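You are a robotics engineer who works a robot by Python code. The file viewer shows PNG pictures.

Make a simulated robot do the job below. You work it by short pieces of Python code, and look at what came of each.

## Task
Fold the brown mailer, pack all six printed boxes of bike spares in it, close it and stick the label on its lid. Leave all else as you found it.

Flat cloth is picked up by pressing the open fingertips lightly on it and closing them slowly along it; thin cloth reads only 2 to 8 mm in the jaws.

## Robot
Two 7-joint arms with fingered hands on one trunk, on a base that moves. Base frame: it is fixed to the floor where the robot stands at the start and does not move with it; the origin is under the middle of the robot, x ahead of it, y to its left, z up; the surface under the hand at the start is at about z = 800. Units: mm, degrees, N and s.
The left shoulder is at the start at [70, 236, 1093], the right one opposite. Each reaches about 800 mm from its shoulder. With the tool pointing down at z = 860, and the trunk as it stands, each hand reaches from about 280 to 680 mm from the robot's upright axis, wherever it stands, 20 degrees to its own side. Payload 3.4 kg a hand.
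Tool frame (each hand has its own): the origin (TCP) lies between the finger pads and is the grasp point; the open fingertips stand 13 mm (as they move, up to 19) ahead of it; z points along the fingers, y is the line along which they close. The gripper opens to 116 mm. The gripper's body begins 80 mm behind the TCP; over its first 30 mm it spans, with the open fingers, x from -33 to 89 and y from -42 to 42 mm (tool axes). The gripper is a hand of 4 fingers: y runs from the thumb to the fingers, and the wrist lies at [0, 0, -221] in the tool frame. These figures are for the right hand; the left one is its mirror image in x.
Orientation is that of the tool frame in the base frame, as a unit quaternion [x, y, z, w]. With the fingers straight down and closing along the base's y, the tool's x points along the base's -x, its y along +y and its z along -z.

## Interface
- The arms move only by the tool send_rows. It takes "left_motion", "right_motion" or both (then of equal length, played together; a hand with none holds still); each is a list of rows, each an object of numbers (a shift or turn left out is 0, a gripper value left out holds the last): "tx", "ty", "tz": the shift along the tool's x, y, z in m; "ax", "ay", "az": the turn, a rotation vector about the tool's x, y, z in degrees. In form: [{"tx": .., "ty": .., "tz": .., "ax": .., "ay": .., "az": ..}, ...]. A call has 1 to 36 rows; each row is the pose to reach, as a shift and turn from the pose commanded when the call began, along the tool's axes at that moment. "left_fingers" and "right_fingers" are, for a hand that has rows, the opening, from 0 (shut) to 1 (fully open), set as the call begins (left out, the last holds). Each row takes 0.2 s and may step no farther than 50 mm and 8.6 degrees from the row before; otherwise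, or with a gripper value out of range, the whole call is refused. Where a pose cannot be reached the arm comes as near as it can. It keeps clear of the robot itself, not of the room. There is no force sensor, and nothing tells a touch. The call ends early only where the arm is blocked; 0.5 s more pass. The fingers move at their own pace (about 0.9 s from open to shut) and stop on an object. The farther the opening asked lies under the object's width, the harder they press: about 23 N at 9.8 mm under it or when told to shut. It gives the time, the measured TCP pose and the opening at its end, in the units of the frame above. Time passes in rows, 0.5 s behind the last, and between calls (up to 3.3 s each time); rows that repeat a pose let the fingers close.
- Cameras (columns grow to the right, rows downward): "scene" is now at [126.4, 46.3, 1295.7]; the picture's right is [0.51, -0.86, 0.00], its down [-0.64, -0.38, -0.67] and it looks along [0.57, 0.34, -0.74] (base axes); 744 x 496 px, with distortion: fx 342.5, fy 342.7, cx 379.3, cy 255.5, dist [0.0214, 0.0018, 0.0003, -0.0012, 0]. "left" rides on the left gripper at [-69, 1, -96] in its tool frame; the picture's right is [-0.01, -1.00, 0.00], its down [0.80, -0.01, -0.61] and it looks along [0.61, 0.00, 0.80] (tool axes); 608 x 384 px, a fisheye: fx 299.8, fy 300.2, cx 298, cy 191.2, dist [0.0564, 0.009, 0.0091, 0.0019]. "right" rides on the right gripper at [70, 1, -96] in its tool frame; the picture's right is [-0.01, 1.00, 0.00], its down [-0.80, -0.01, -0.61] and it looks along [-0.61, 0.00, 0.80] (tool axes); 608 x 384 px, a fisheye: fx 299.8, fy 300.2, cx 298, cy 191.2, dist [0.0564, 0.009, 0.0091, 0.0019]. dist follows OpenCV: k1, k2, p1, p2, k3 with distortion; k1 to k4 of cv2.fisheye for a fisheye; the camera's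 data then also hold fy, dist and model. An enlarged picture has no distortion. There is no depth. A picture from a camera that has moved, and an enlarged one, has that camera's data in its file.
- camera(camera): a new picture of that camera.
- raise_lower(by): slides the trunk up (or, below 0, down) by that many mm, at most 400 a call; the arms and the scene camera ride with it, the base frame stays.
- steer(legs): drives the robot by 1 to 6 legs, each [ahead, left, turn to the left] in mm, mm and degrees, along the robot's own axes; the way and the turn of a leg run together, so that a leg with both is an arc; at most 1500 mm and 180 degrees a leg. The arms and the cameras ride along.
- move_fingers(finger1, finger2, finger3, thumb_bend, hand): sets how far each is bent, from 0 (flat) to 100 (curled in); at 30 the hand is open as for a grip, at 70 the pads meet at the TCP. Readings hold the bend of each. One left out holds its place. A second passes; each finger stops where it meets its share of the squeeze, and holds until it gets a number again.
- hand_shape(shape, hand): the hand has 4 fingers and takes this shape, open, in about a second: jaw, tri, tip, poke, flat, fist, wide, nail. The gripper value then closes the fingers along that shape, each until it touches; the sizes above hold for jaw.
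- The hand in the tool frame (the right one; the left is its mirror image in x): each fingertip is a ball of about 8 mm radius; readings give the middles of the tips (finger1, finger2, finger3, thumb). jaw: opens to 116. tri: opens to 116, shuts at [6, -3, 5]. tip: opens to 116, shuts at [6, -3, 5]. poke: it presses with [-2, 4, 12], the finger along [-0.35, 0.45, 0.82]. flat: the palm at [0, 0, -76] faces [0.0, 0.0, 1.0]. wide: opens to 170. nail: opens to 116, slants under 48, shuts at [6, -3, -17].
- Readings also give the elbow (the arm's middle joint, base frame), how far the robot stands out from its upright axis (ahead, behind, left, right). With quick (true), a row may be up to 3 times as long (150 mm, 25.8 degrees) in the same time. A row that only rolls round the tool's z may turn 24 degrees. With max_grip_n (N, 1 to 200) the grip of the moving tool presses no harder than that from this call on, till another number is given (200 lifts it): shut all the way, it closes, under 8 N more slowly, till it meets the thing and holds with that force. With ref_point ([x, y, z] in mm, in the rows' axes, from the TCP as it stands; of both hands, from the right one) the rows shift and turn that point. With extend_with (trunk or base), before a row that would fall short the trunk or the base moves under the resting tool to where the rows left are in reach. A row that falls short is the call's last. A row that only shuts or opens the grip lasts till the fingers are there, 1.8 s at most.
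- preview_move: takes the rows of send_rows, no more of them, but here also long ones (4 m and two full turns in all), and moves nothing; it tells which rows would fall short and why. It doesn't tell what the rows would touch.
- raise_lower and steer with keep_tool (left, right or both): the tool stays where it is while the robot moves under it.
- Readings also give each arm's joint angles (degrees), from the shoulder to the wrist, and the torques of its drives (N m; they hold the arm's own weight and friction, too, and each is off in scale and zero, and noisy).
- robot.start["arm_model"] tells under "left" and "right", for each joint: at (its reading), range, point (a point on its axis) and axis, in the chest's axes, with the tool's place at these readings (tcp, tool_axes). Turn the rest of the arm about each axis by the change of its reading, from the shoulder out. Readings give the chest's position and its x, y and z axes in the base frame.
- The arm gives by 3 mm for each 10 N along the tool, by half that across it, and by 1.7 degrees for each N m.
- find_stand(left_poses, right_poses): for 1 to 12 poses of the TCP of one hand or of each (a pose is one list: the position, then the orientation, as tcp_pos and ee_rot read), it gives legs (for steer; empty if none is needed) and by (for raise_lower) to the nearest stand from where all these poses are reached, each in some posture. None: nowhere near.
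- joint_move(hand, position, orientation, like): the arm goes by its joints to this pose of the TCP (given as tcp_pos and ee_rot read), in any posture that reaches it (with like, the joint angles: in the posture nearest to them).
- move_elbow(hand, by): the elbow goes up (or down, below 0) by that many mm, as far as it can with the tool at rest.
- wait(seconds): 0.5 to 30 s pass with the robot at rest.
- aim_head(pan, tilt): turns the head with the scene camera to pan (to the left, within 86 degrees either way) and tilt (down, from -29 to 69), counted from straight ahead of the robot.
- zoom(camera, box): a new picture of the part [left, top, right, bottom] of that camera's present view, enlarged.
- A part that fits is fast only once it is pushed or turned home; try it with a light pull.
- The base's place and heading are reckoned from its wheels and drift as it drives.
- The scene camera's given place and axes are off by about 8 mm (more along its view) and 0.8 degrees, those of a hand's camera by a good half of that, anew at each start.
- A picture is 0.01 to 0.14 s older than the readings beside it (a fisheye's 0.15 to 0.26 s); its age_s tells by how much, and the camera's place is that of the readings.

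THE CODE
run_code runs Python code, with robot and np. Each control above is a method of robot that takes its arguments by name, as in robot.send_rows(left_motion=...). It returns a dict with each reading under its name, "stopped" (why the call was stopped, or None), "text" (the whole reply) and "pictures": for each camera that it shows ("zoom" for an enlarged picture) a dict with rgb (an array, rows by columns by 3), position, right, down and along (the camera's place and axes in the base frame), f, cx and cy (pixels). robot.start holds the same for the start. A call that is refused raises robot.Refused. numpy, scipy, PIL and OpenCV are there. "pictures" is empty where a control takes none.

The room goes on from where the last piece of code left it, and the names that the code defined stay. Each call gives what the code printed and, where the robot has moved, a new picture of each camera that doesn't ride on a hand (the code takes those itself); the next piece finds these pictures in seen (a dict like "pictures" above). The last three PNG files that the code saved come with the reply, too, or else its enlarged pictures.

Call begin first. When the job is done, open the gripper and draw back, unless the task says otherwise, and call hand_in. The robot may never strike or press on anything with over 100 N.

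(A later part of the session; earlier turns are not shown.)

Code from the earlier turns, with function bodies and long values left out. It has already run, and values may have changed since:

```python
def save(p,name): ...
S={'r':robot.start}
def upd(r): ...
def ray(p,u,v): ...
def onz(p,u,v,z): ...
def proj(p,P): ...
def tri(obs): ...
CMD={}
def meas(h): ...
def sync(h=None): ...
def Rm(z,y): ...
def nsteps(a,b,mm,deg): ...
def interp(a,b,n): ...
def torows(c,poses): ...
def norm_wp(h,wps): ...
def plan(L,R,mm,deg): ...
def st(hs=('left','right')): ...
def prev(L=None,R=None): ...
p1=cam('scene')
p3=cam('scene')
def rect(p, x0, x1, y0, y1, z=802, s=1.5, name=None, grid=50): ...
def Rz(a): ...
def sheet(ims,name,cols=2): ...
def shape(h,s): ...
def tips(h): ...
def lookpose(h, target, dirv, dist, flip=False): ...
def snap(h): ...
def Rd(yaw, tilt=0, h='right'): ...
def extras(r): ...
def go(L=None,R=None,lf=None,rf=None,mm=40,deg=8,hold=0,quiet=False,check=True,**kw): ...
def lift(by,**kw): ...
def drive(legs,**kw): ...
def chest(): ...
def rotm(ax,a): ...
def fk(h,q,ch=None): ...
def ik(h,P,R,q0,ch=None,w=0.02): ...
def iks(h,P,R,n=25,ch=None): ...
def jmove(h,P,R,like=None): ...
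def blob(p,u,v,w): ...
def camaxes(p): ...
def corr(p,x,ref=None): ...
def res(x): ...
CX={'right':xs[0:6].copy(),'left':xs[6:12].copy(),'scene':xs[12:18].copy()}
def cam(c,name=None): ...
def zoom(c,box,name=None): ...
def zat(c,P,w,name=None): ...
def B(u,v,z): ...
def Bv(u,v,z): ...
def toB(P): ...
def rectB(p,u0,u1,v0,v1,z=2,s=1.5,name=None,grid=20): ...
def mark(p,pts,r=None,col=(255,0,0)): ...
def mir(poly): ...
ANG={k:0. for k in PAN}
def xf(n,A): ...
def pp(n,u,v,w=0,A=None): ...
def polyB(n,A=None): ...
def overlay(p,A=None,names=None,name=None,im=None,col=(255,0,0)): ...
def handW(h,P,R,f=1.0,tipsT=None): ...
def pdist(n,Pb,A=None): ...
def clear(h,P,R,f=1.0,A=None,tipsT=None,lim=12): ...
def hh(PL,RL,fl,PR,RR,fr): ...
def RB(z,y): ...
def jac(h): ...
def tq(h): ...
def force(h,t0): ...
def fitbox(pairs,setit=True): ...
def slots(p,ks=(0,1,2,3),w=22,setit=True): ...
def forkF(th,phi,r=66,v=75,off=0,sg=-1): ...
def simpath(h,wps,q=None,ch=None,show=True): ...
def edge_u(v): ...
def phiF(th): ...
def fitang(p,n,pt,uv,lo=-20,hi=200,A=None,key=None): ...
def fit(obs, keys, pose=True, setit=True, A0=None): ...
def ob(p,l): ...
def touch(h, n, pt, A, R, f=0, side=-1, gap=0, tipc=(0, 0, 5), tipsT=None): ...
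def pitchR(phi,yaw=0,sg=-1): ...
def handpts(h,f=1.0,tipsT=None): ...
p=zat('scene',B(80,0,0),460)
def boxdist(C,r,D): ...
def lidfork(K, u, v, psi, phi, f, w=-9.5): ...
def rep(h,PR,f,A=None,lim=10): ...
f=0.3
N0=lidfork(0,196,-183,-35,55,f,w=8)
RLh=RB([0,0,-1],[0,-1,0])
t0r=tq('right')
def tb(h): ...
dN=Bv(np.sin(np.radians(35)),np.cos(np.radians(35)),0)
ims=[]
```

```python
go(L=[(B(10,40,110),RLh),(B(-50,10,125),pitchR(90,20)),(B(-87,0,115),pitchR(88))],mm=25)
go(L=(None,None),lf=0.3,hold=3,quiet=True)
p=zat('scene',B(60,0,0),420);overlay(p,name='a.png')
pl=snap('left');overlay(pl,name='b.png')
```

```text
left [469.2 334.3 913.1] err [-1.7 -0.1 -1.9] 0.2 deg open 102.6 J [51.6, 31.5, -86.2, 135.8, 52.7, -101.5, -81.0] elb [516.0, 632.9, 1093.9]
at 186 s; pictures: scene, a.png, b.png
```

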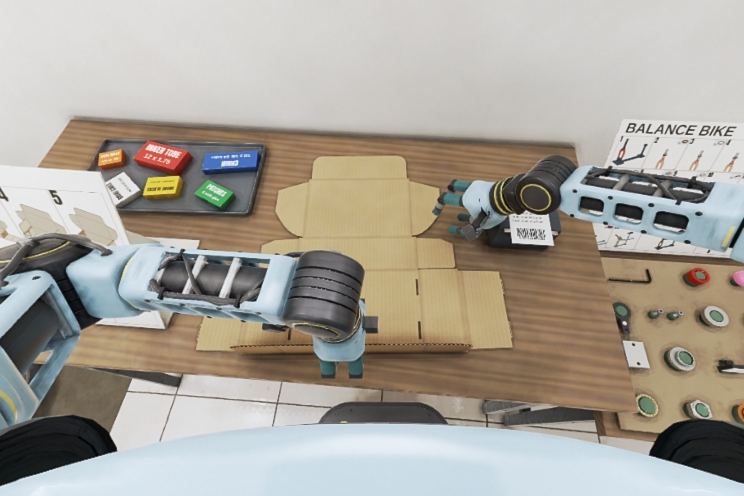

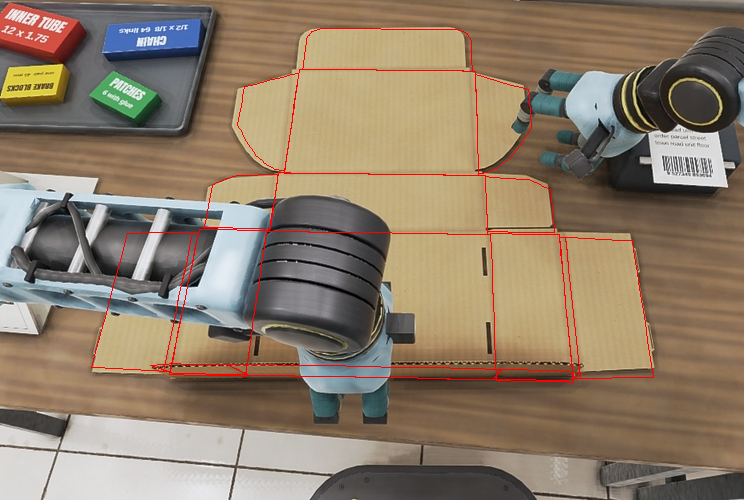

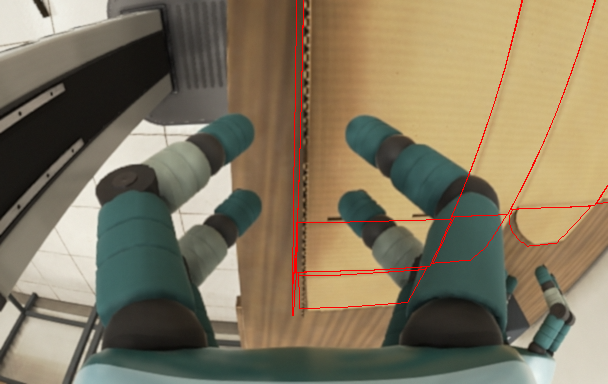

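```python
fit(ob(p,[('IR',(77,-292),(636,234)),('IR',(-77,-292),(655,370)),('IL',(-77,292),(92,374)),('base',(43.6,-123.2),(484,261)),('base',(-43.6,-123.2),(488,338)),('flL',(293,187.5),(238,89)),('lid',(323.5,-118.5),(470,68)),('F',(-161.5,-126.5),(506,364))]),['F'])
G=B(*pp('F',-82.5-58,0))+[0,0,5];RG=pitchR(88)
go(L=[(G+[0,0,45],RG),(G,RG)],mm=15)
go(L=(None,None),lf=0,hold=3)
go(L=(G+Bv(8,0,0)+[0,0,90],pitchR(96)),mm=8,hold=2)
pr=snap('right');p=zat('scene',B(60,0,30),420)
sheet([overlay(p),overlay(pr)],'a.png')
```

```text
box [558.2 324.3] -4.61 {'F': 85.3} res [5.8 0.9 1.3 2.1 2.4 1.4 0.9 0.5]
left [469.5 330.5 864.4] err [-1.8 -0.8  0.1] 0.2 deg open 34.6 J [48.1, 31.7, -91.4, 129.8, 45.4, -94.7, -82.3] elb [504.6, 633.9, 1081.1]
left [469.7 330.9 864.1] err [-1.6 -0.4 -0.2] 0.2 deg open 0.2 J [48.0, 31.9, -91.5, 129.9, 45.2, -94.6, -82.3] elb [503.4, 635.3, 1079.8]
left [477.8 330.5 954.5] err [-1.4 -0.1  0.2] 0.2 deg open 0.2 J [58.4, 31.0, -80.3, 132.6, 70.7, -101.4, -81.2] elb [536.6, 626.2, 1119.4]
at 193 s; pictures: scene, a.png
```

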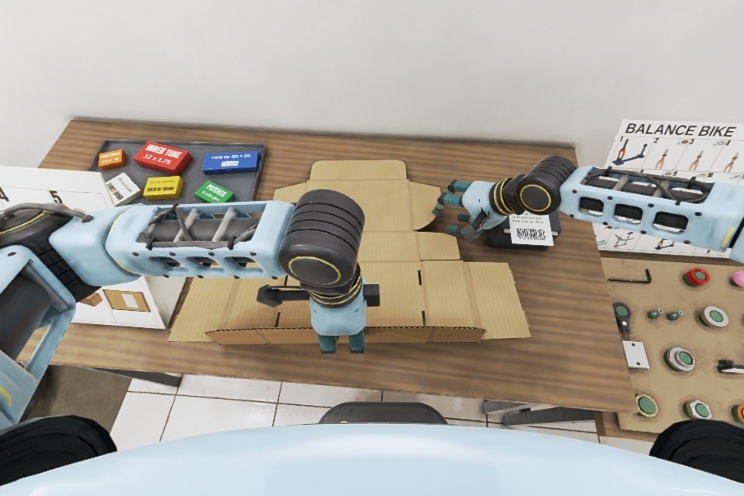

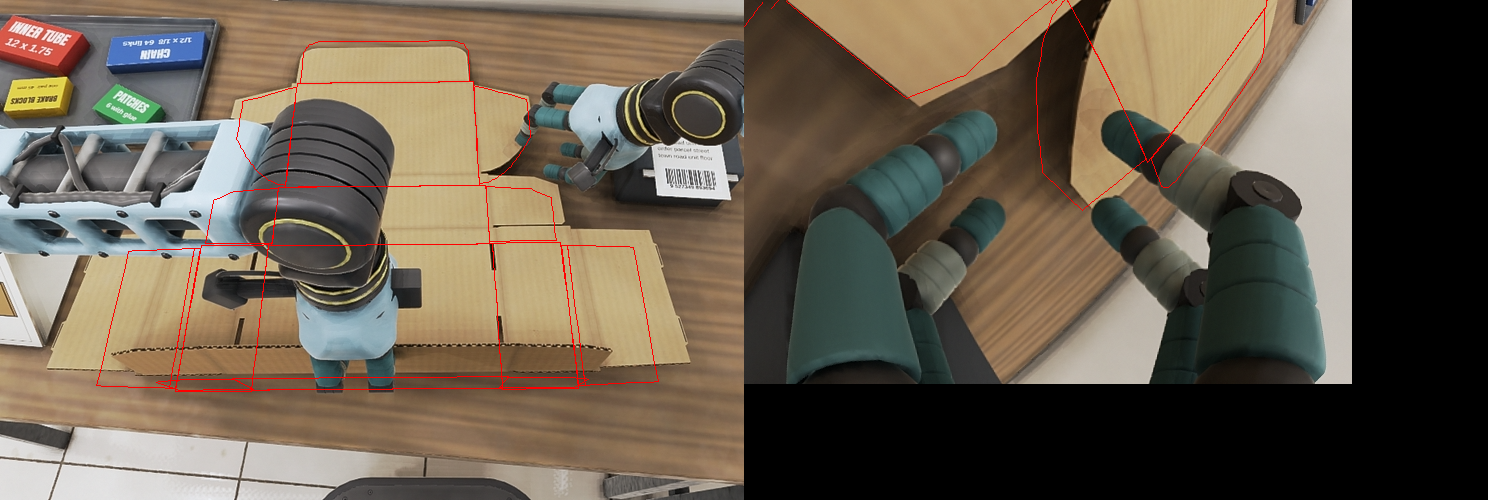

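```python
print('flap corner1',[toB(onz(pr,328,187,z)) for z in (810,820,830)])
print('flap corner2',toB(tri([(pr,346,210),(p,529,96)])[0]))
print('ear corner',toB(tri([(pr,176,106),(p,558,192)])[0]),tri([(pr,176,106),(p,558,192)])[1])
print('ear corner b',toB(tri([(pr,261,69),(p,538,178)])[0]),tri([(pr,261,69),(p,538,178)])[1])
print('tips',tb('right'),'cam',toB(pr['position']))
```

```text
flap corner1 [array([ 253.1, -181.8,   10. ]), array([ 239.9, -183. ,   20. ]), array([ 226.7, -184.2,   30. ])]
flap corner2 [ 288.4 -186.2   11.3]
ear corner [ 134.1 -202.6   35.5] [np.float64(2.998482383290808), np.float64(2.998482383290623)]
ear corner b [ 138.2 -178.7   56.6] [np.float64(0.32253494971448443), np.float64(0.32253494971442187)]
tips [[ 183.4 -166.    63.7]
 [ 213.4 -188.4   64.1]
 [ 189.1 -220.9   35.2]
 [ 158.9 -198.7   35.4]] cam [ 102.  -195.3  124.4]
at 193 s; pictures: none, as the robot has not moved
```

```python
a=lidfork(0,200,-200,-32,55,f,w=12);b=lidfork(0,200,-186,-32,55,f,w=10);c=lidfork(0,213,-158,-30,55,f,w=10)
print([rep('right',w,f)[1] for w in (a,b,c)])
go(R=[a,b,c],mm=8)
p1_=snap('right')
go(R=lidfork(16,212,-155,-28,50,f),L=(G+[0,0,1],RG),mm=8,hold=2)
pr=snap('right');p=zat('scene',B(60,0,30),420)
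sheet([overlay(p,{'K':16}),overlay(pr,{'K':16}),p1_],'a.png')
```

```text
['disp 9', 'disp 20', 'disp 45']
right [765.8 164.4 829.6] err [-2.3 -0.  -0.6] 0.3 deg open 35.7 J [66.0, 35.8, -97.5, 77.0, 90.6, -32.0, -26.0] elb [467.6, -96.8, 1147.8]
left [468.4 331.  865.4] err [-2.9 -0.3  0.1] 0.4 deg open 0.2 J [52.0, 31.7, -94.7, 130.4, 47.1, -92.9, -79.8] elb [513.5, 634.0, 1091.5]
right [756.7 166.5 848.6] err [-0.9 -0.6 -0.9] 0.3 deg open 35.5 J [60.5, 44.9, -96.3, 90.9, 57.0, -15.2, -7.3] elb [430.2, -125.1, 1138.4]
at 200 s; pictures: scene, a.png
```

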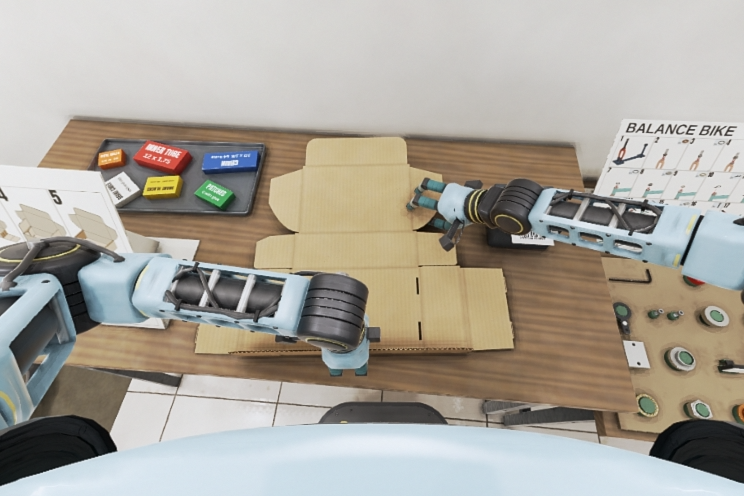

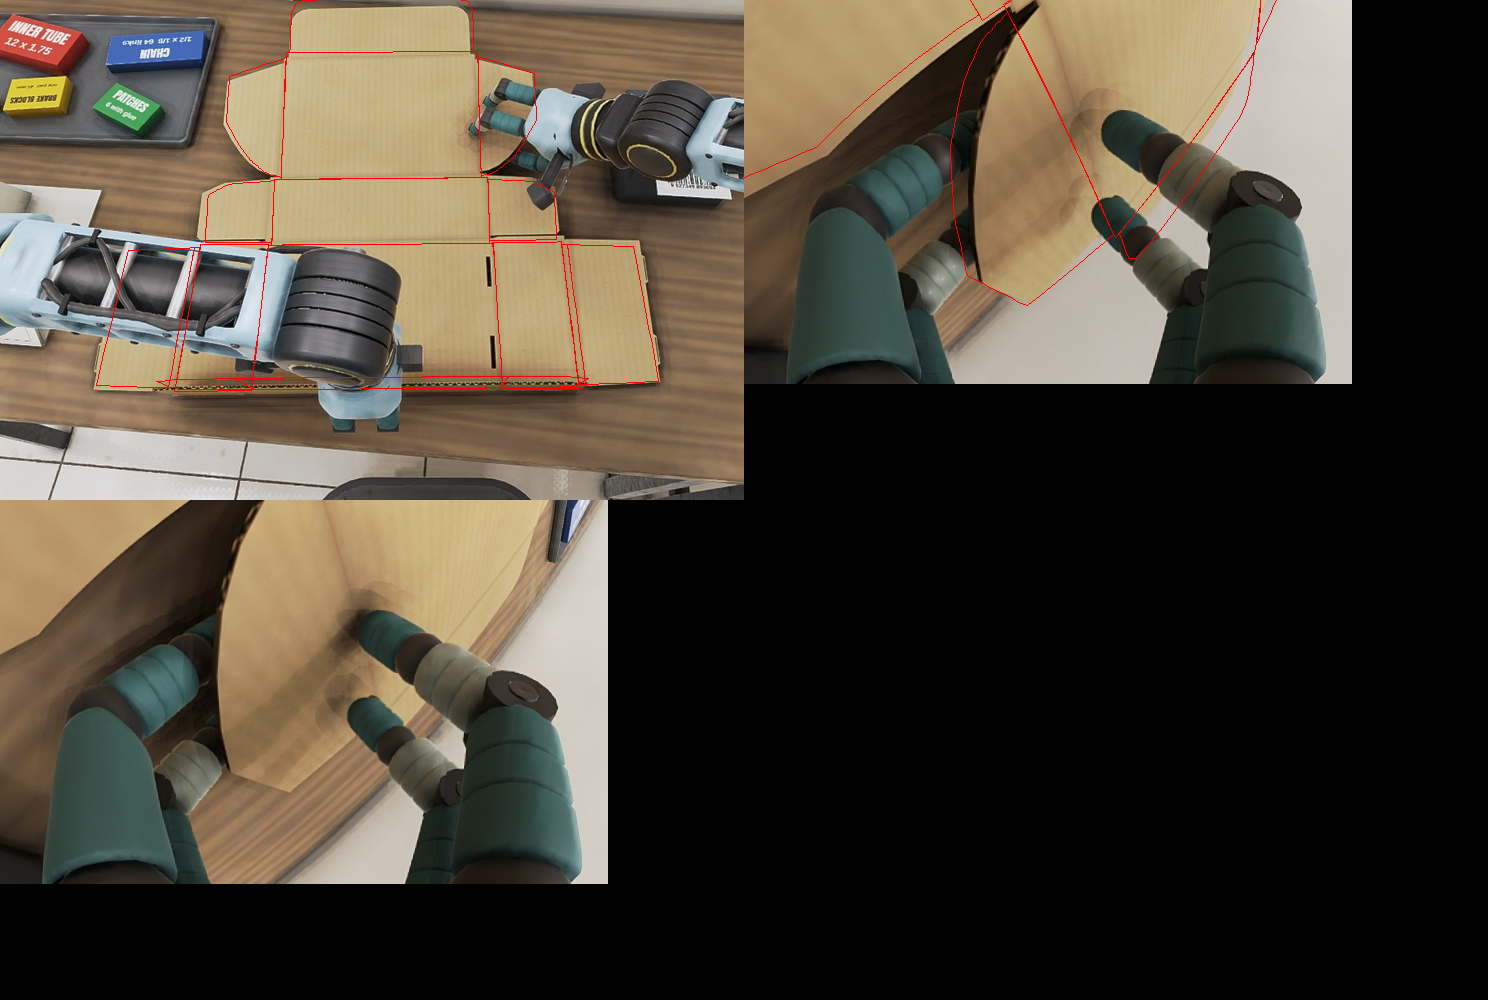

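```python
go(L=(None,None),lf=0.3,hold=2,quiet=True)
go(L=[(B(-87,0,115),pitchR(88)),(B(-40,-10,125),pitchR(90,45)),(B(-10,-20,115),RB([0,0,-1],[0,-1,0]))],mm=25,quiet=True)
RLh=RB([0,0,-1],[0,-1,0])
go(L=(B(-10,-20,30),RLh),lf=0.9,mm=15,quiet=True);t0l=tq('left')
go(L=(B(-10,-20,10.5),RLh),mm=5,hold=1);print(force('left',t0l))
pr=snap('right');p=zat('scene',B(60,0,30),420)
sheet([overlay(p,{'K':16}),overlay(pr,{'K':16})],'a.png')
```

```text
left [546.7 305.5 814.3] err [0.  0.4 3.8] 0.3 deg open 104.2 J [43.0, 25.3, -82.6, 107.6, 45.4, -89.1, -9.4] elb [499.2, 604.7, 1059.6]
[ -0.2  -3.  -11.9]
at 209 s; pictures: scene, a.png
```

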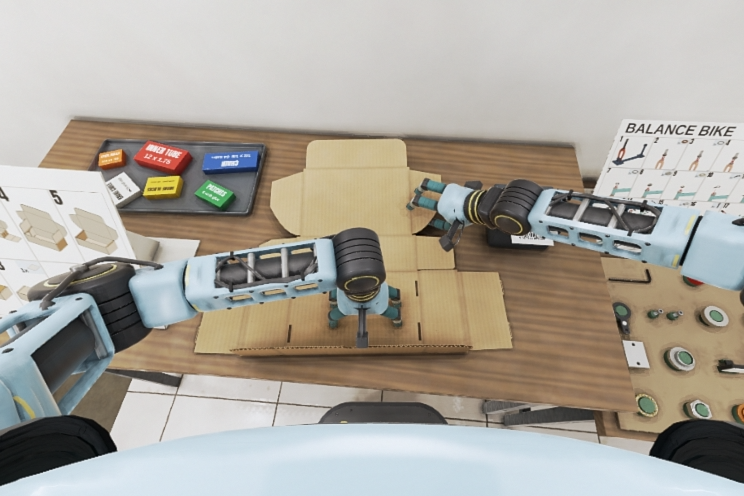

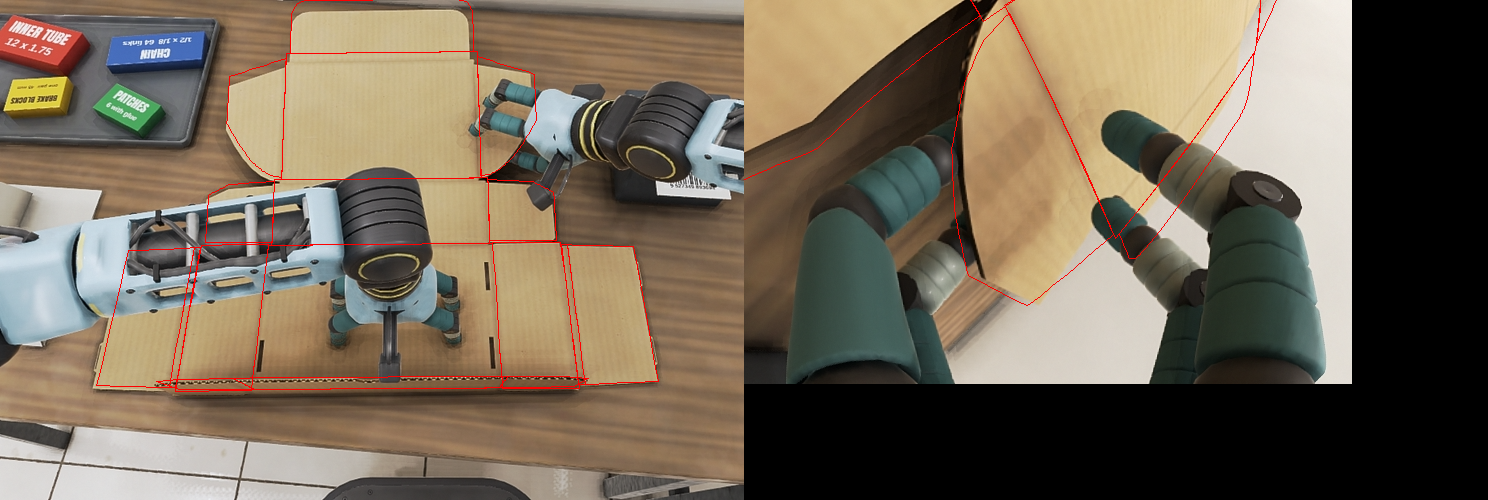

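```python
TAB=np.array([(16,212,-155,-28,50),(30,210,-155,-20,35),(45,206,-147,-5,22),(60,200,-135,8,10),(75,196,-125,15,3),(95,194,-122,18,0),(140,194,-122,18,0)],float)
def KF(K,f=0.3,w=-9.5): return lidfork(K,*[np.interp(K,TAB[:,0],TAB[:,i]) for i in(1,2,3,4)],f,w)
for K in (30,45,60,75,95,115,138): print(K,rep('right',KF(K),f,{'K':K}),round(hh(*CMD['left'],0.9,*KF(K),f)))
simpath('right',[KF(K) for K in (16,30,45,60,75,95,115,138)])
go(R=[KF(K) for K in range(20,61,4)],mm=10,deg=5,hold=1)
pr=snap('right');p=zat('scene',B(60,0,30),420)
sheet([overlay(p,{'K':60}),overlay(pr,{'K':60})],'a.png')
```

```text
30 ({'table': 34.8, 'flR': (-2.4, 37)}, 'disp 20') 114
45 ({'table': 51.9, 'flR': (-0.0, 39)}, 'disp 11') 119
60 ({'table': 52.9, 'lid': (7.3, 39), 'flR': (0.0, 17)}, 'disp 16') 94
75 ({'table': 58.4, 'K': (9.7, 17), 'lid': (0.1, 39), 'flR': (-0.0, 39)}, 'disp 16') 72
95 ({'table': 58.5, 'K': (8.0, 17), 'lid': (-0.0, 39), 'eKR': (9.5, 17), 'flR': (-0.0, 17)}, 'disp 33') 47
115 ({'table': 46.3, 'K': (8.0, 17), 'lid': (-0.0, 39), 'eKR': (9.5, 17), 'flR': (-0.0, 17)}, 'disp 57') 33
138 ({'table': 14.8, 'K': (8.0, 17), 'lid': (-0.0, 39), 'eFR': (7.0, 22), 'eKR': (9.5, 17), 'flR': (-0.0, 17)}, 'disp 77') 22
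[758. 167. 850.] q [ 61.  44. -97.  90.  59. -15.  -8.] e0.0 elb [ 435. -126. 1138.]
[735. 164. 879.] q [  63.   50. -108.   90.   49.   17.  -14.] e0.0 elb [ 418. -145. 1148.]
[705. 170. 900.] q [  69.   47. -117.   83.   31.   40.  -14.] e0.0 elb [ 431. -140. 1160.]
[674. 179. 912.] q [  73.   45. -121.   79.   19.   51.  -19.] e0.0 elb [ 444. -133. 1170.]
[644. 188. 916.] q [  76.   47. -122.   85.   10.   49.  -29.] e0.0 elb [ 440. -141. 1182.]
[605. 193. 913.] q [  74.   55. -119.   99.    4.   38.  -48.] e0.0 elb [ 408. -165. 1183.]
[568. 196. 897.] q [  59.   62. -110.  106.    6.   31.  -77.] e0.0 elb [ 367. -179. 1160.]
[536. 199. 865.] q [  37.   63.  -96.  105.   13.   32. -116.] e0.0 elb [ 330. -176. 1123.]
right [673.8 176.1 910.9] err [-0.2 -2.9 -0.6] 0.2 deg open 35.0 J [73.5, 45.7, -121.4, 79.8, 18.5, 50.9, -19.6] elb [441.2, -134.0, 1173.9]
at 214 s; pictures: scene, a.png
```

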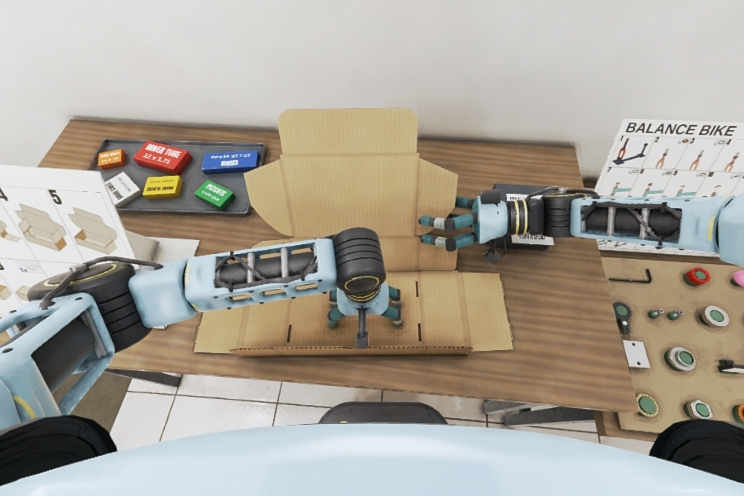

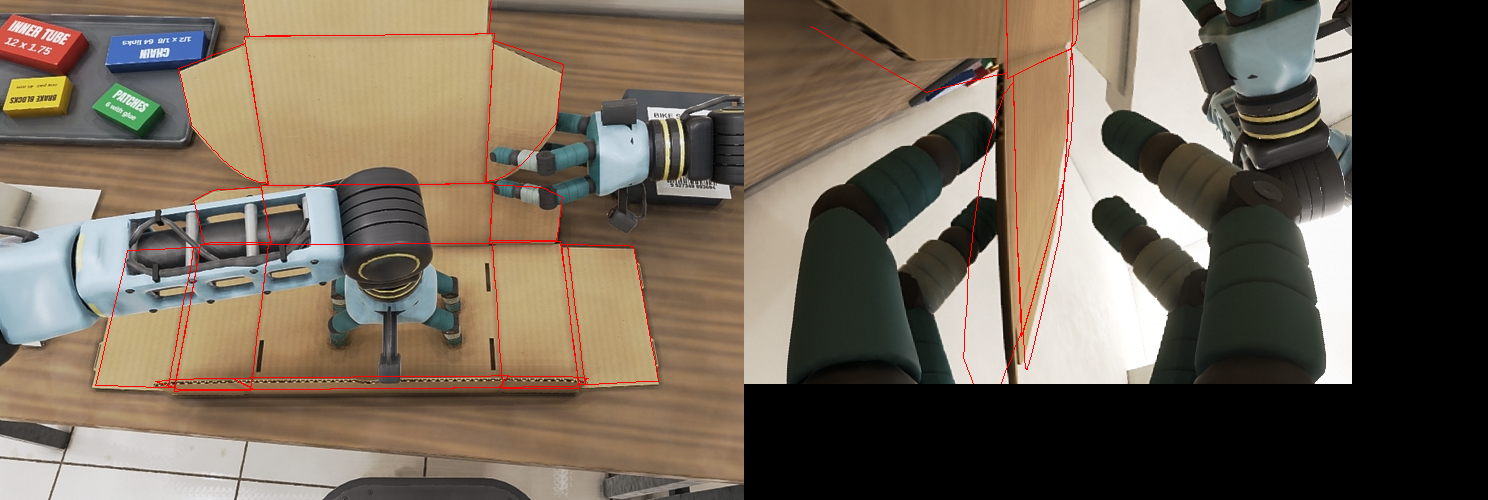

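```python
go(R=[KF(K) for K in range(63,96,4)],mm=10,deg=5,hold=1)
pr=snap('right');p=zat('scene',B(60,0,80),420);pl=cam('left')
sheet([overlay(p,{'K':95}),overlay(pr,{'K':95}),overlay(pl,{'K':95})],'a.png')
```

```text
right [601.8 193.9 911.8] err [-2.9  0.5 -0.9] 0.2 deg open 34.9 J [73.9, 55.9, -119.9, 99.2, 4.7, 38.1, -48.7] elb [404.5, -163.9, 1183.7]
at 217 s; pictures: scene, a.png
```

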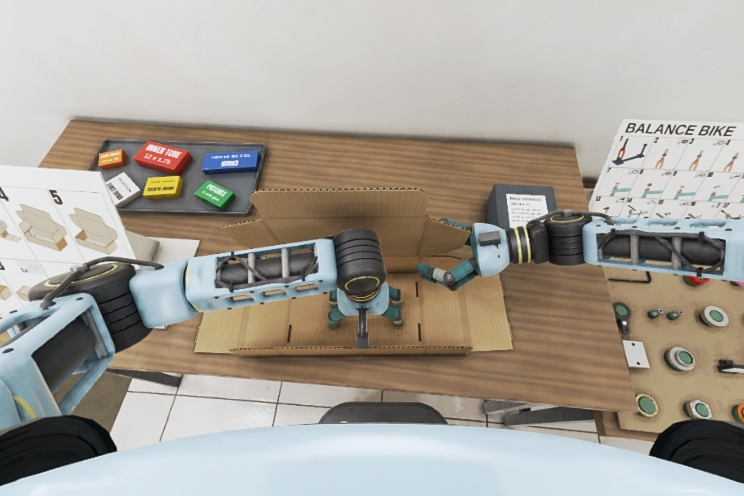

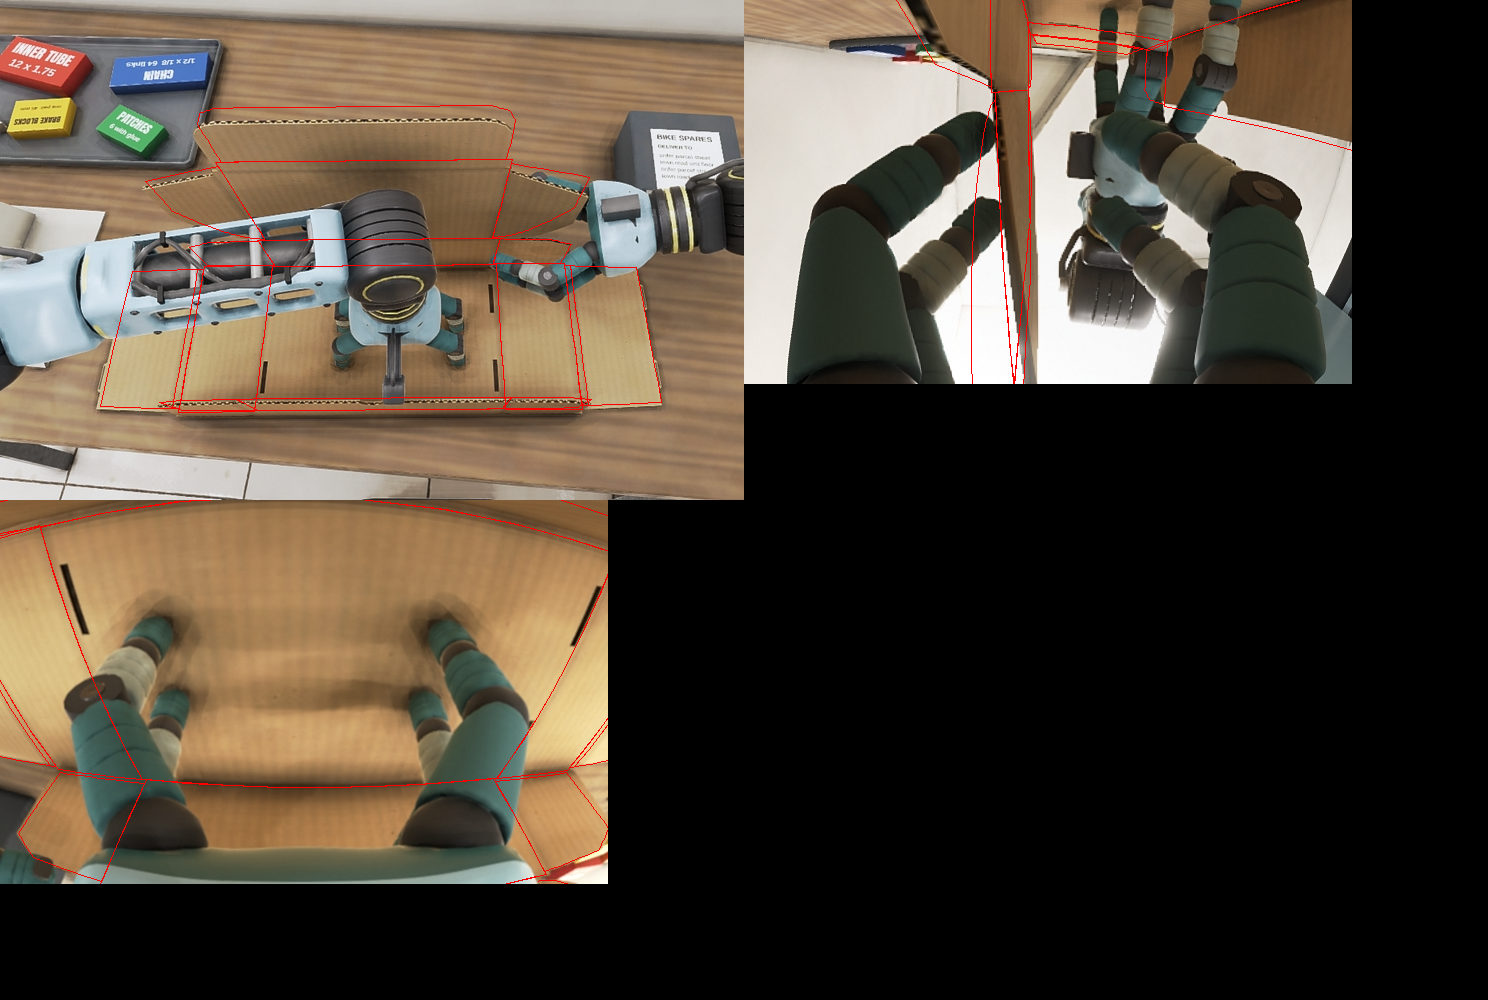

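```python
go(R=[KF(K) for K in range(91,62,-4)],mm=12,deg=6,quiet=True)
Rs=pitchR(38,-30)
Ps,_=touch('left','F',(-82.5-15,-100),None,Rs,0,gap=0.5)
print(toB(Ps),clear('left',Ps,Rs,0,{'K':138,'lid':10},lim=40),hh(Ps,Rs,0,*KF(138,0),0))
wl=[(B(-10,-20,115),RLh),(B(-80,-30,130),pitchR(80,30)),(B(-140,-70,110),pitchR(60,-15)),(Ps+Bv(-25,0,25),Rs),(Ps,Rs)]
simpath('left',wl);prev(L=wl)
```

```text
[-111.3  -98.    17.5] {'table': -1.1, 'base': (11.7, 28), 'F': (0.5, 39), 'tuck': (37.5, 45), 'eFR': (20.4, 17), 'SR': (27.5, 17)} 65.08921735227172
[547. 305. 915.] q [  50.   26.  -75.  118.   56. -102.   -5.] e0.0 elb [ 520.  605. 1087.]
[476. 301. 930.] q [  60.   19.  -92.  130.   54. -107.  -41.] e0.0 elb [ 547.  568. 1113.]
[413. 266. 910.] q [  68.   -0. -119.  136.   30. -106.  -54.] e0.0 elb [ 554.  481. 1132.]
[415. 238. 843.] q [  63.  -11. -145.  121.   -2. -103.  -50.] e0.0 elb [ 528.  440. 1106.]
[439. 236. 818.] q [  62.   -7. -145.  116.   -6.  -96.  -52.] e0.0 elb [ 531.  461. 1100.]
left hand would fall short: row 3, 4, 5 (row 3: the arm would meet the robot's body; short by 48.0 mm and 32.0 degrees; another posture of the arm reaches the last pose; with extend_with the robot looks for a place from which the rows are in reach)
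left fingertips at the last pose, as now bent (base frame): [[421.0, 270.0, 767.0], [399.0, 239.0, 766.0], [460.0, 197.0, 861.0], [482.0, 228.0, 861.0]]
at 220 s; pictures: scene
```

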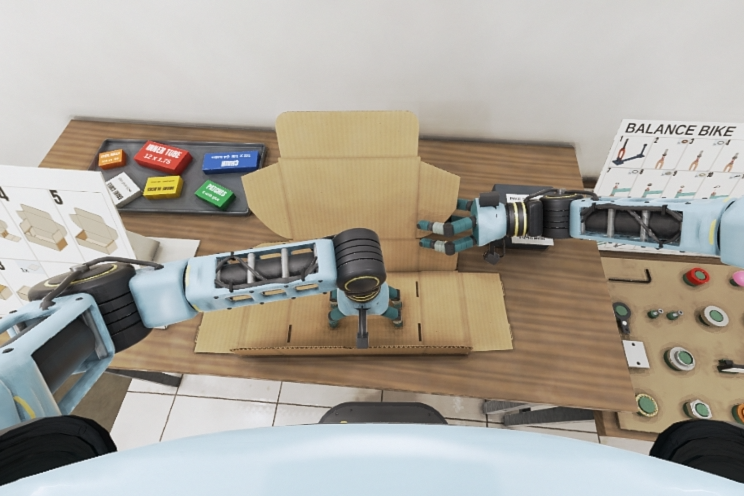

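```python
p1c=corr(p1,CX['scene']);p3c=corr(p3,CX['scene'])
cBR=tri([(p1c,273,250),(p3c,216,329)]);cTR=tri([(p1c,295,150),(p3c,190,201)]);cBL=onz(p3c,39,311,800)
print(cBR,cTR,cBL,onz(p3c,216,329,800),onz(p3c,244,260,800))
cb=onz(p3c,216,329,800);ct=cTR[0];cl=(cBL-cb)/np.linalg.norm(cBL-cb);cw=np.linalg.norm(cBL-cb)
CARD=np.array([cb+(ct-cb)*a+cl*cw*b for a in np.linspace(0,1,31) for b in np.linspace(0,1,41)])
def carddist(C,r): return float((np.linalg.norm(C[:,None]-CARD[None],axis=2).min(1)-r).min())
def armpts(h,q):
    _,_,pts=fk(h,q);C=[pts[1]+(pts[3]-pts[1])*s for s in np.linspace(0,1,6)]+[pts[3]+(pts[5]-pts[3])*s for s in np.linspace(0,1,9)]
    return np.array(C),np.r_[np.full(6,65.),np.linspace(65,42,9)]
print(toB(cb),toB(ct))
for yaw,v,u in ((15,252,0),(25,250,-5),(35,250,-5)):
    Rh=pitchR(90,yaw);Ph=B(u,v,15);C,r=handW('left',Ph,Rh,0.9)
    m={}
    for K in range(60,141,8):
        for k,d in clear('left',Ph,Rh,0.9,{'K':K,'lid':5},lim=25).items():
            if k not in('table','IL','TL','SL'): m[k]=min(m.get(k,99),d[0])
    q,e=ik('left',Ph,Rh,np.array(S['r']['left_joint angles']))
    print(yaw,m,'card',carddist(C,r),'arm',carddist(*armpts('left',q)),q,e,[toB(c)[:2] for c in C[[6,17,28,39]]])
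```

```text
(array([548.5, 680.2, 806.8]), [np.float64(0.05316457807565062), np.float64(0.05316457807558328)]) (array([ 697.2,  658.7, 1070.1]), [np.float64(0.750684060593407), np.float64(0.7506840605931671)]) [ 621.7 1104.8  800. ] [551.6 683.5 800. ] [742.7 653.5 800. ]
[-35.5 357.5   0. ] [111.7 344.5 270.1]
15 {'eFL': 23.5, 'flL': 7.6} card 34.43004361005805 arm 84.29431381274647 [  46.2   75.3  -84.5  118.7   60.7  -63.8 -114.3] 0.026460608576937675 [array([-53.2, 218.1]), array([ 63.1, 249.2]), array([-63.1, 254.8]), array([ 53.2, 285.9])]
25 {'eFL': 22.2, 'flL': 8.4} card 50.3937232405636 arm 88.72122387202779 [  45.4   75.7  -84.3  119.7   60.   -63.8 -103.5] 0.02445300733550578 [array([-51.5, 207.3]), array([ 57.6, 258.2]), array([-67.6, 241.8]), array([ 41.5, 292.7])]
35 {'eFL': 22.9, 'flL': 13.4} card 52.43308551117176 arm 88.71927473298302 [ 44.8  75.6 -83.6 119.7  59.9 -63.9 -93.5] 0.022601136849450316 [array([-43.4, 199.9]), array([ 55.2, 269. ]), array([-65.2, 231. ]), array([ 33.4, 300.1])]
at 220 s; pictures: none, as the robot has not moved
```

```python
Rh=pitchR(90,15)
wl=[(B(-10,-20,105),RLh),(B(-10,100,105),pitchR(90,60)),(B(-5,230,70),pitchR(90,25)),(B(0,254,28),Rh)]
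q=np.array(S['r']['left_joint angles'])
for w in wl:
    q,e=ik('left',*w,q);print(np.round(q),e,carddist(*handW('left',*w,0.9)),carddist(*armpts('left',q)),clear('left',*w,0.9,{'K':63}))
go(L=wl,mm=22);t0l=tq('left')
go(L=(B(0,254,7),Rh),mm=4,hold=1);print(force('left',t0l))
```

```text
[  49.   26.  -76.  118.   55. -101.   -6.] 0.0022916929887464646 304.31341367136827 109.77509118123334 {'table': 92.0}
[ 50.  53. -75. 131.  61. -91. -45.] 0.010064060661082291 183.71597069791738 148.15664848664528 {'table': 92.0}
[  47.   78.  -77.  128.   64.  -72. -101.] 0.013913168725279635 70.89889313494133 119.76600767260362 {'table': 57.0}
[  44.   77.  -80.  120.   62.  -66. -115.] 0.0034268180624584276 38.27076784642415 86.6115560028172 {'table': 15.0}
left [576.3 578.7 826.1] err [-2.4  1.3 -1.9] 0.2 deg open 106.3 J [44.0, 77.6, -80.8, 121.7, 61.0, -65.2, -114.3] elb [398.8, 787.0, 1188.3]
left [576.9 577.4 812.9] err [-1.8 -0.   5.9] 0.1 deg open 102.0 J [43.0, 75.6, -81.3, 118.9, 60.2, -64.1, -114.7] elb [403.3, 779.7, 1180.2]
[ -1.2  -1.6 -18.8]
at 227 s; pictures: scene
```

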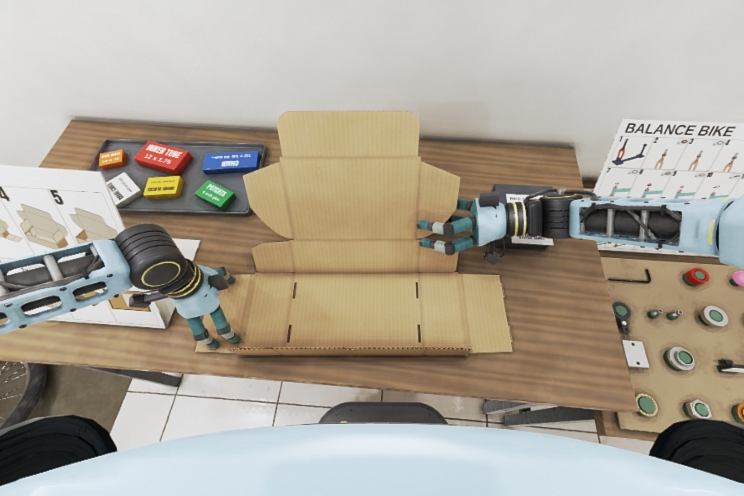

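```python
go(L=(B(0,254,5),Rh),mm=4,quiet=True)
p=zat('scene',B(0,0,0),300);slots(p)
go(R=[KF(K) for K in range(67,116,4)],mm=10,deg=5,hold=1)
pr=snap('right');p=zat('scene',B(30,0,80),420);pl=cam('left')
sheet([overlay(p,{'K':115}),overlay(pr,{'K':115}),overlay(pl,{'K':115})],'a.png')
```

```text
box [555.1 326.7] -4.89 res [0.4 0.3 0.4 0.5]
right [561.7 199.4 896.4] err [-2.9  0.8 -0.8] 0.4 deg open 34.9 J [57.1, 63.1, -108.4, 107.7, 5.2, 29.5, -77.3] elb [362.7, -180.4, 1155.7]
at 232 s; pictures: scene, a.png
```

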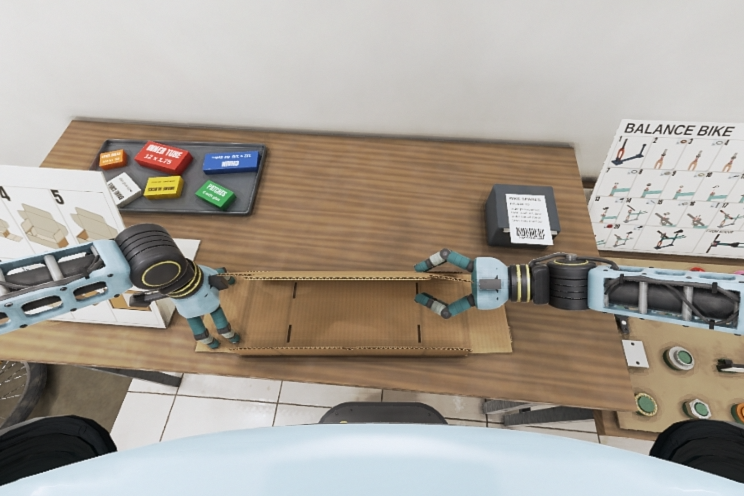

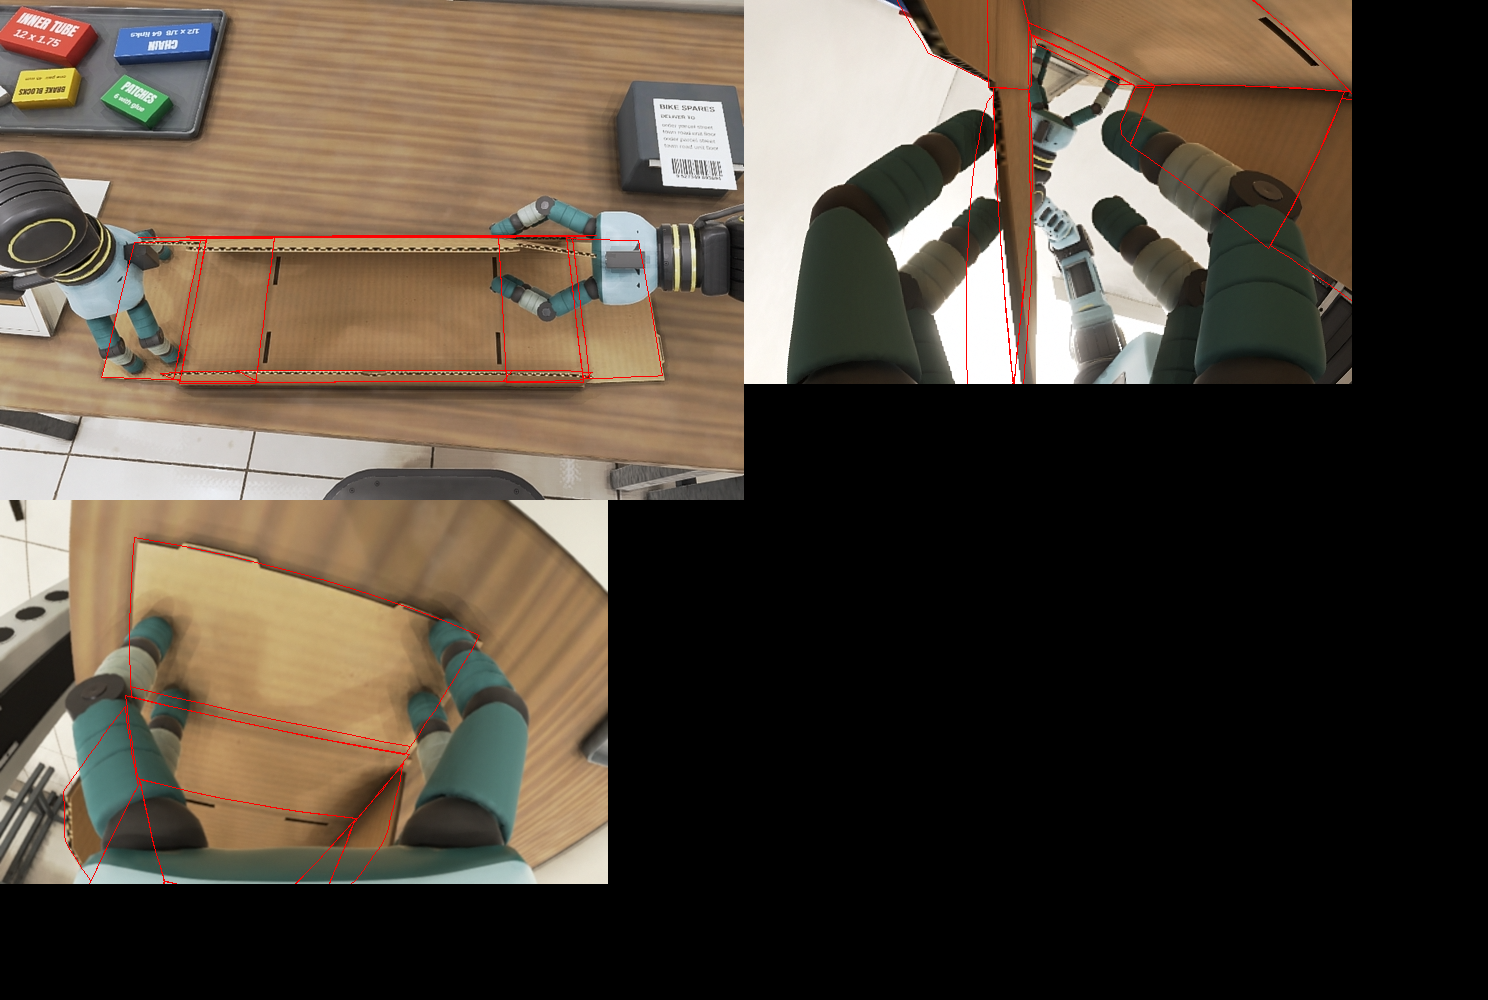

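```python
go(R=KF(115,0.15),rf=0.15,hold=2,quiet=True)
print(rep('right',KF(139,0.15),0.15,{'K':139}))
go(R=[KF(K,0.15) for K in range(119,140,4)],mm=8,deg=4,hold=2)
pa=zat('scene',B(0,0,80),420);ra=cam('right')
go(R=[KF(K,0.15) for K in range(135,86,-4)],mm=12,deg=6,hold=1)
go(R=KF(78,0.5),rf=0.5,mm=6,hold=3)
pr=snap('right');p=zat('scene',B(30,0,80),420);pl=cam('left')
sheet([overlay(pa,{'K':139}),overlay(p,{'K':90}),overlay(ra,{'K':139}),overlay(pr,{'K':90})],'a.png')
```

```text
({'table': 22.3, 'K': (8.0, 17), 'lid': (-0.0, 39), 'eKR': (9.5, 17), 'flR': (-0.0, 17)}, 'disp 77')
right [533.9 201.1 870.8] err [-2.9  0.1  0.6] 0.4 deg open 17.3 J [35.2, 63.2, -94.1, 105.9, 13.3, 31.0, -117.8] elb [326.6, -173.8, 1126.1]
right [623.3 192.6 916.4] err [-1.8  0.   1. ] 0.3 deg open 18.7 J [73.7, 51.7, -119.1, 92.3, 6.1, 42.8, -40.0] elb [418.1, -151.2, 1184.5]
right [620.6 192.6 917.1] err [-2.5 -0.  -1.8] 0.4 deg open 57.5 J [74.5, 51.1, -120.5, 91.7, 7.8, 44.5, -32.5] elb [422.2, -149.9, 1185.7]
at 241 s; pictures: scene, a.png
```

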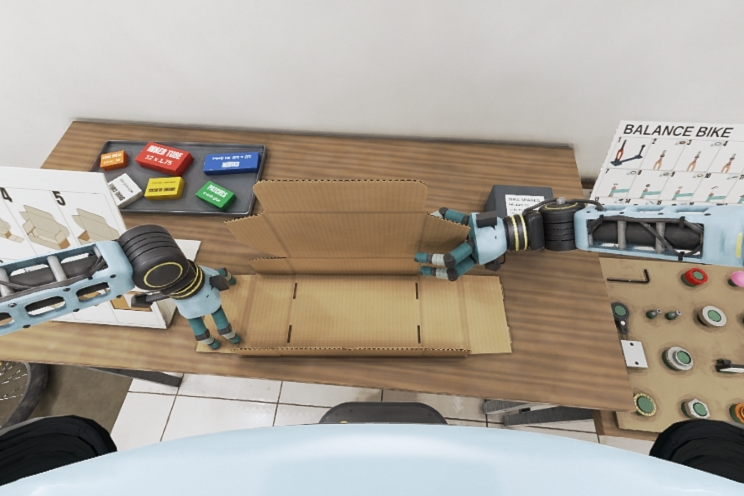

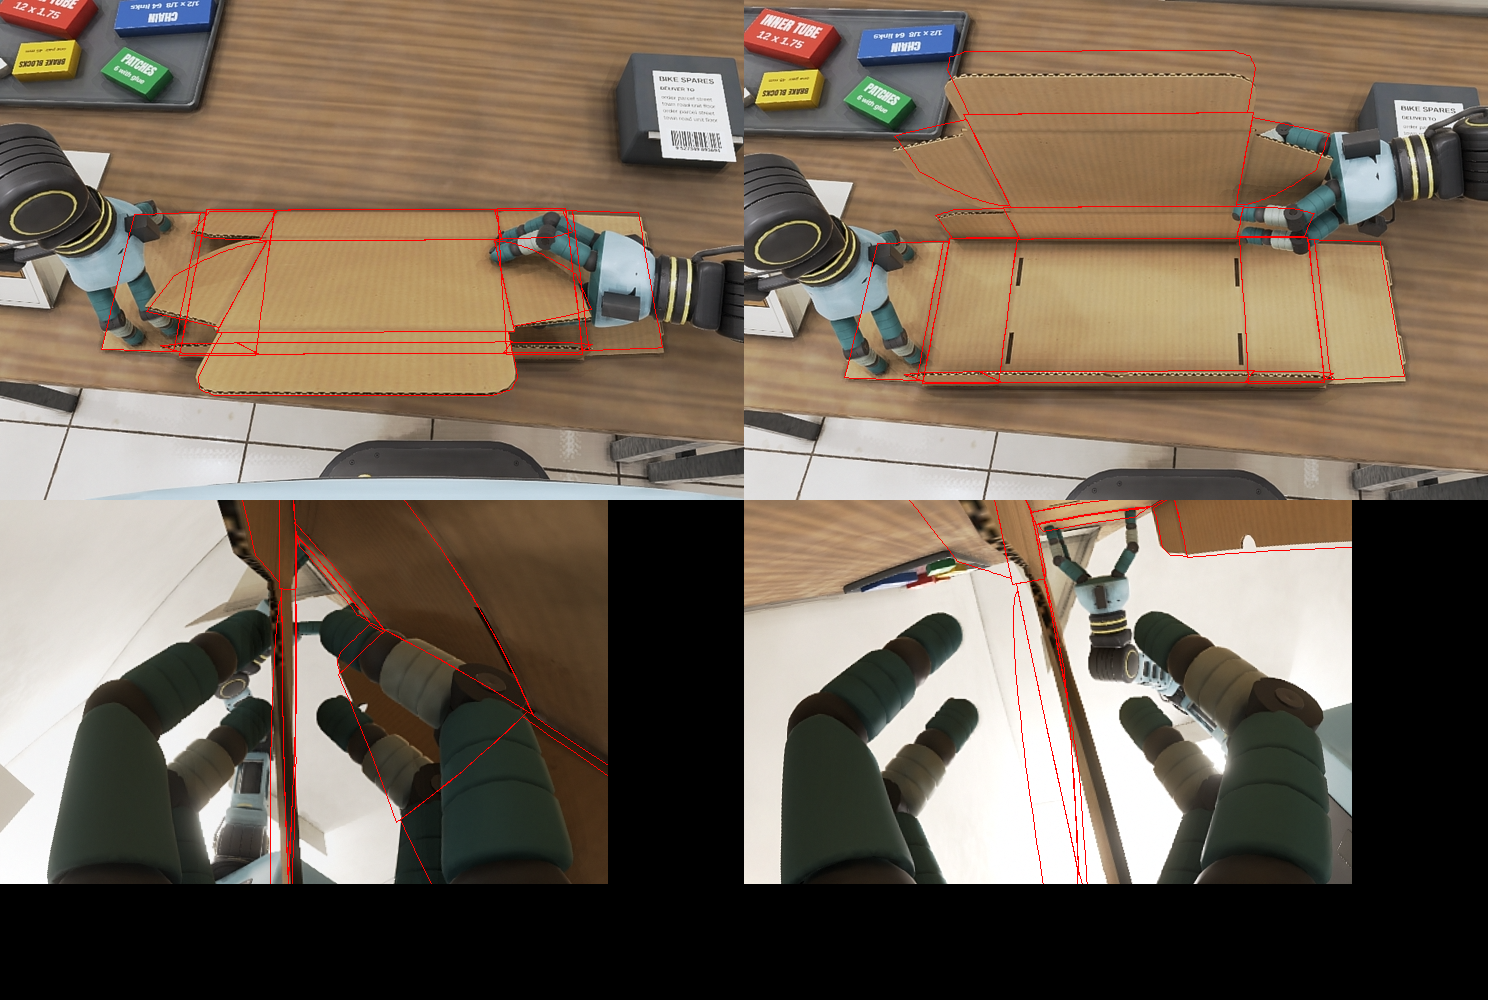

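```python
ANG['K']=92;ANG['lid']=1
def lidpinch(A,u=200,v=-122,psi=15,phi=0):
    Rk,tk=xf('lid',{**ANG,**A});ps,ph=np.radians([psi,phi])
    d=np.array([-np.sin(ps),np.cos(ps),0]);n=np.array([0,0,1.])
    z=Rk@(d*np.cos(ph)-n*np.sin(ph));y=Rk@(d*np.sin(ph)+n*np.cos(ph));R=RB(z,y)
    return B(*(Rk@np.array([u,v,0])+tk))-R.apply([0,0,5]),R
print(rep('right',lidpinch({}),0),rep('right',lidpinch({'lid':-40,'K':90}),0,{'lid':-40,'K':90}))
go(R=lidpinch({'lid':0}),mm=8,deg=5,quiet=True)
go(R=(None,None),rf=0,hold=3,quiet=True)
go(R=[lidpinch({'lid':a,'K':91}) for a in range(-4,-41,-4)],mm=8,deg=5,hold=2)
pa=zat('scene',B(60,0,100),420);ra=cam('right')
go(R=[lidpinch({'lid':a,'K':91}) for a in range(-36,-11,4)],mm=8,deg=5,quiet=True)
go(R=(None,None),rf=0.5,hold=3,quiet=True)
pr=snap('right');p=zat('scene',B(60,0,100),420)
sheet([overlay(pa,{'lid':-40,'K':91}),overlay(p,{'lid':-12,'K':91}),overlay(ra,{'lid':-40,'K':91}),overlay(pr,{'lid':-12,'K':91})],'a.png')
```

```text
({'table': 59.5, 'lid': (-1.5, 39), 'flR': (-1.5, 17)}, 'disp 20') ({'table': 60.3, 'lid': (-1.5, 28), 'flR': (-1.5, 6)}, 'disp 21')
right [649.7 190.2 910.3] err [-0.5 -1.  -1.1] 0.7 deg open 0.4 J [74.6, 38.5, -123.7, 71.3, 11.4, 63.4, -5.1] elb [464.2, -111.6, 1168.1]
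at 253 s; pictures: scene, a.png
```

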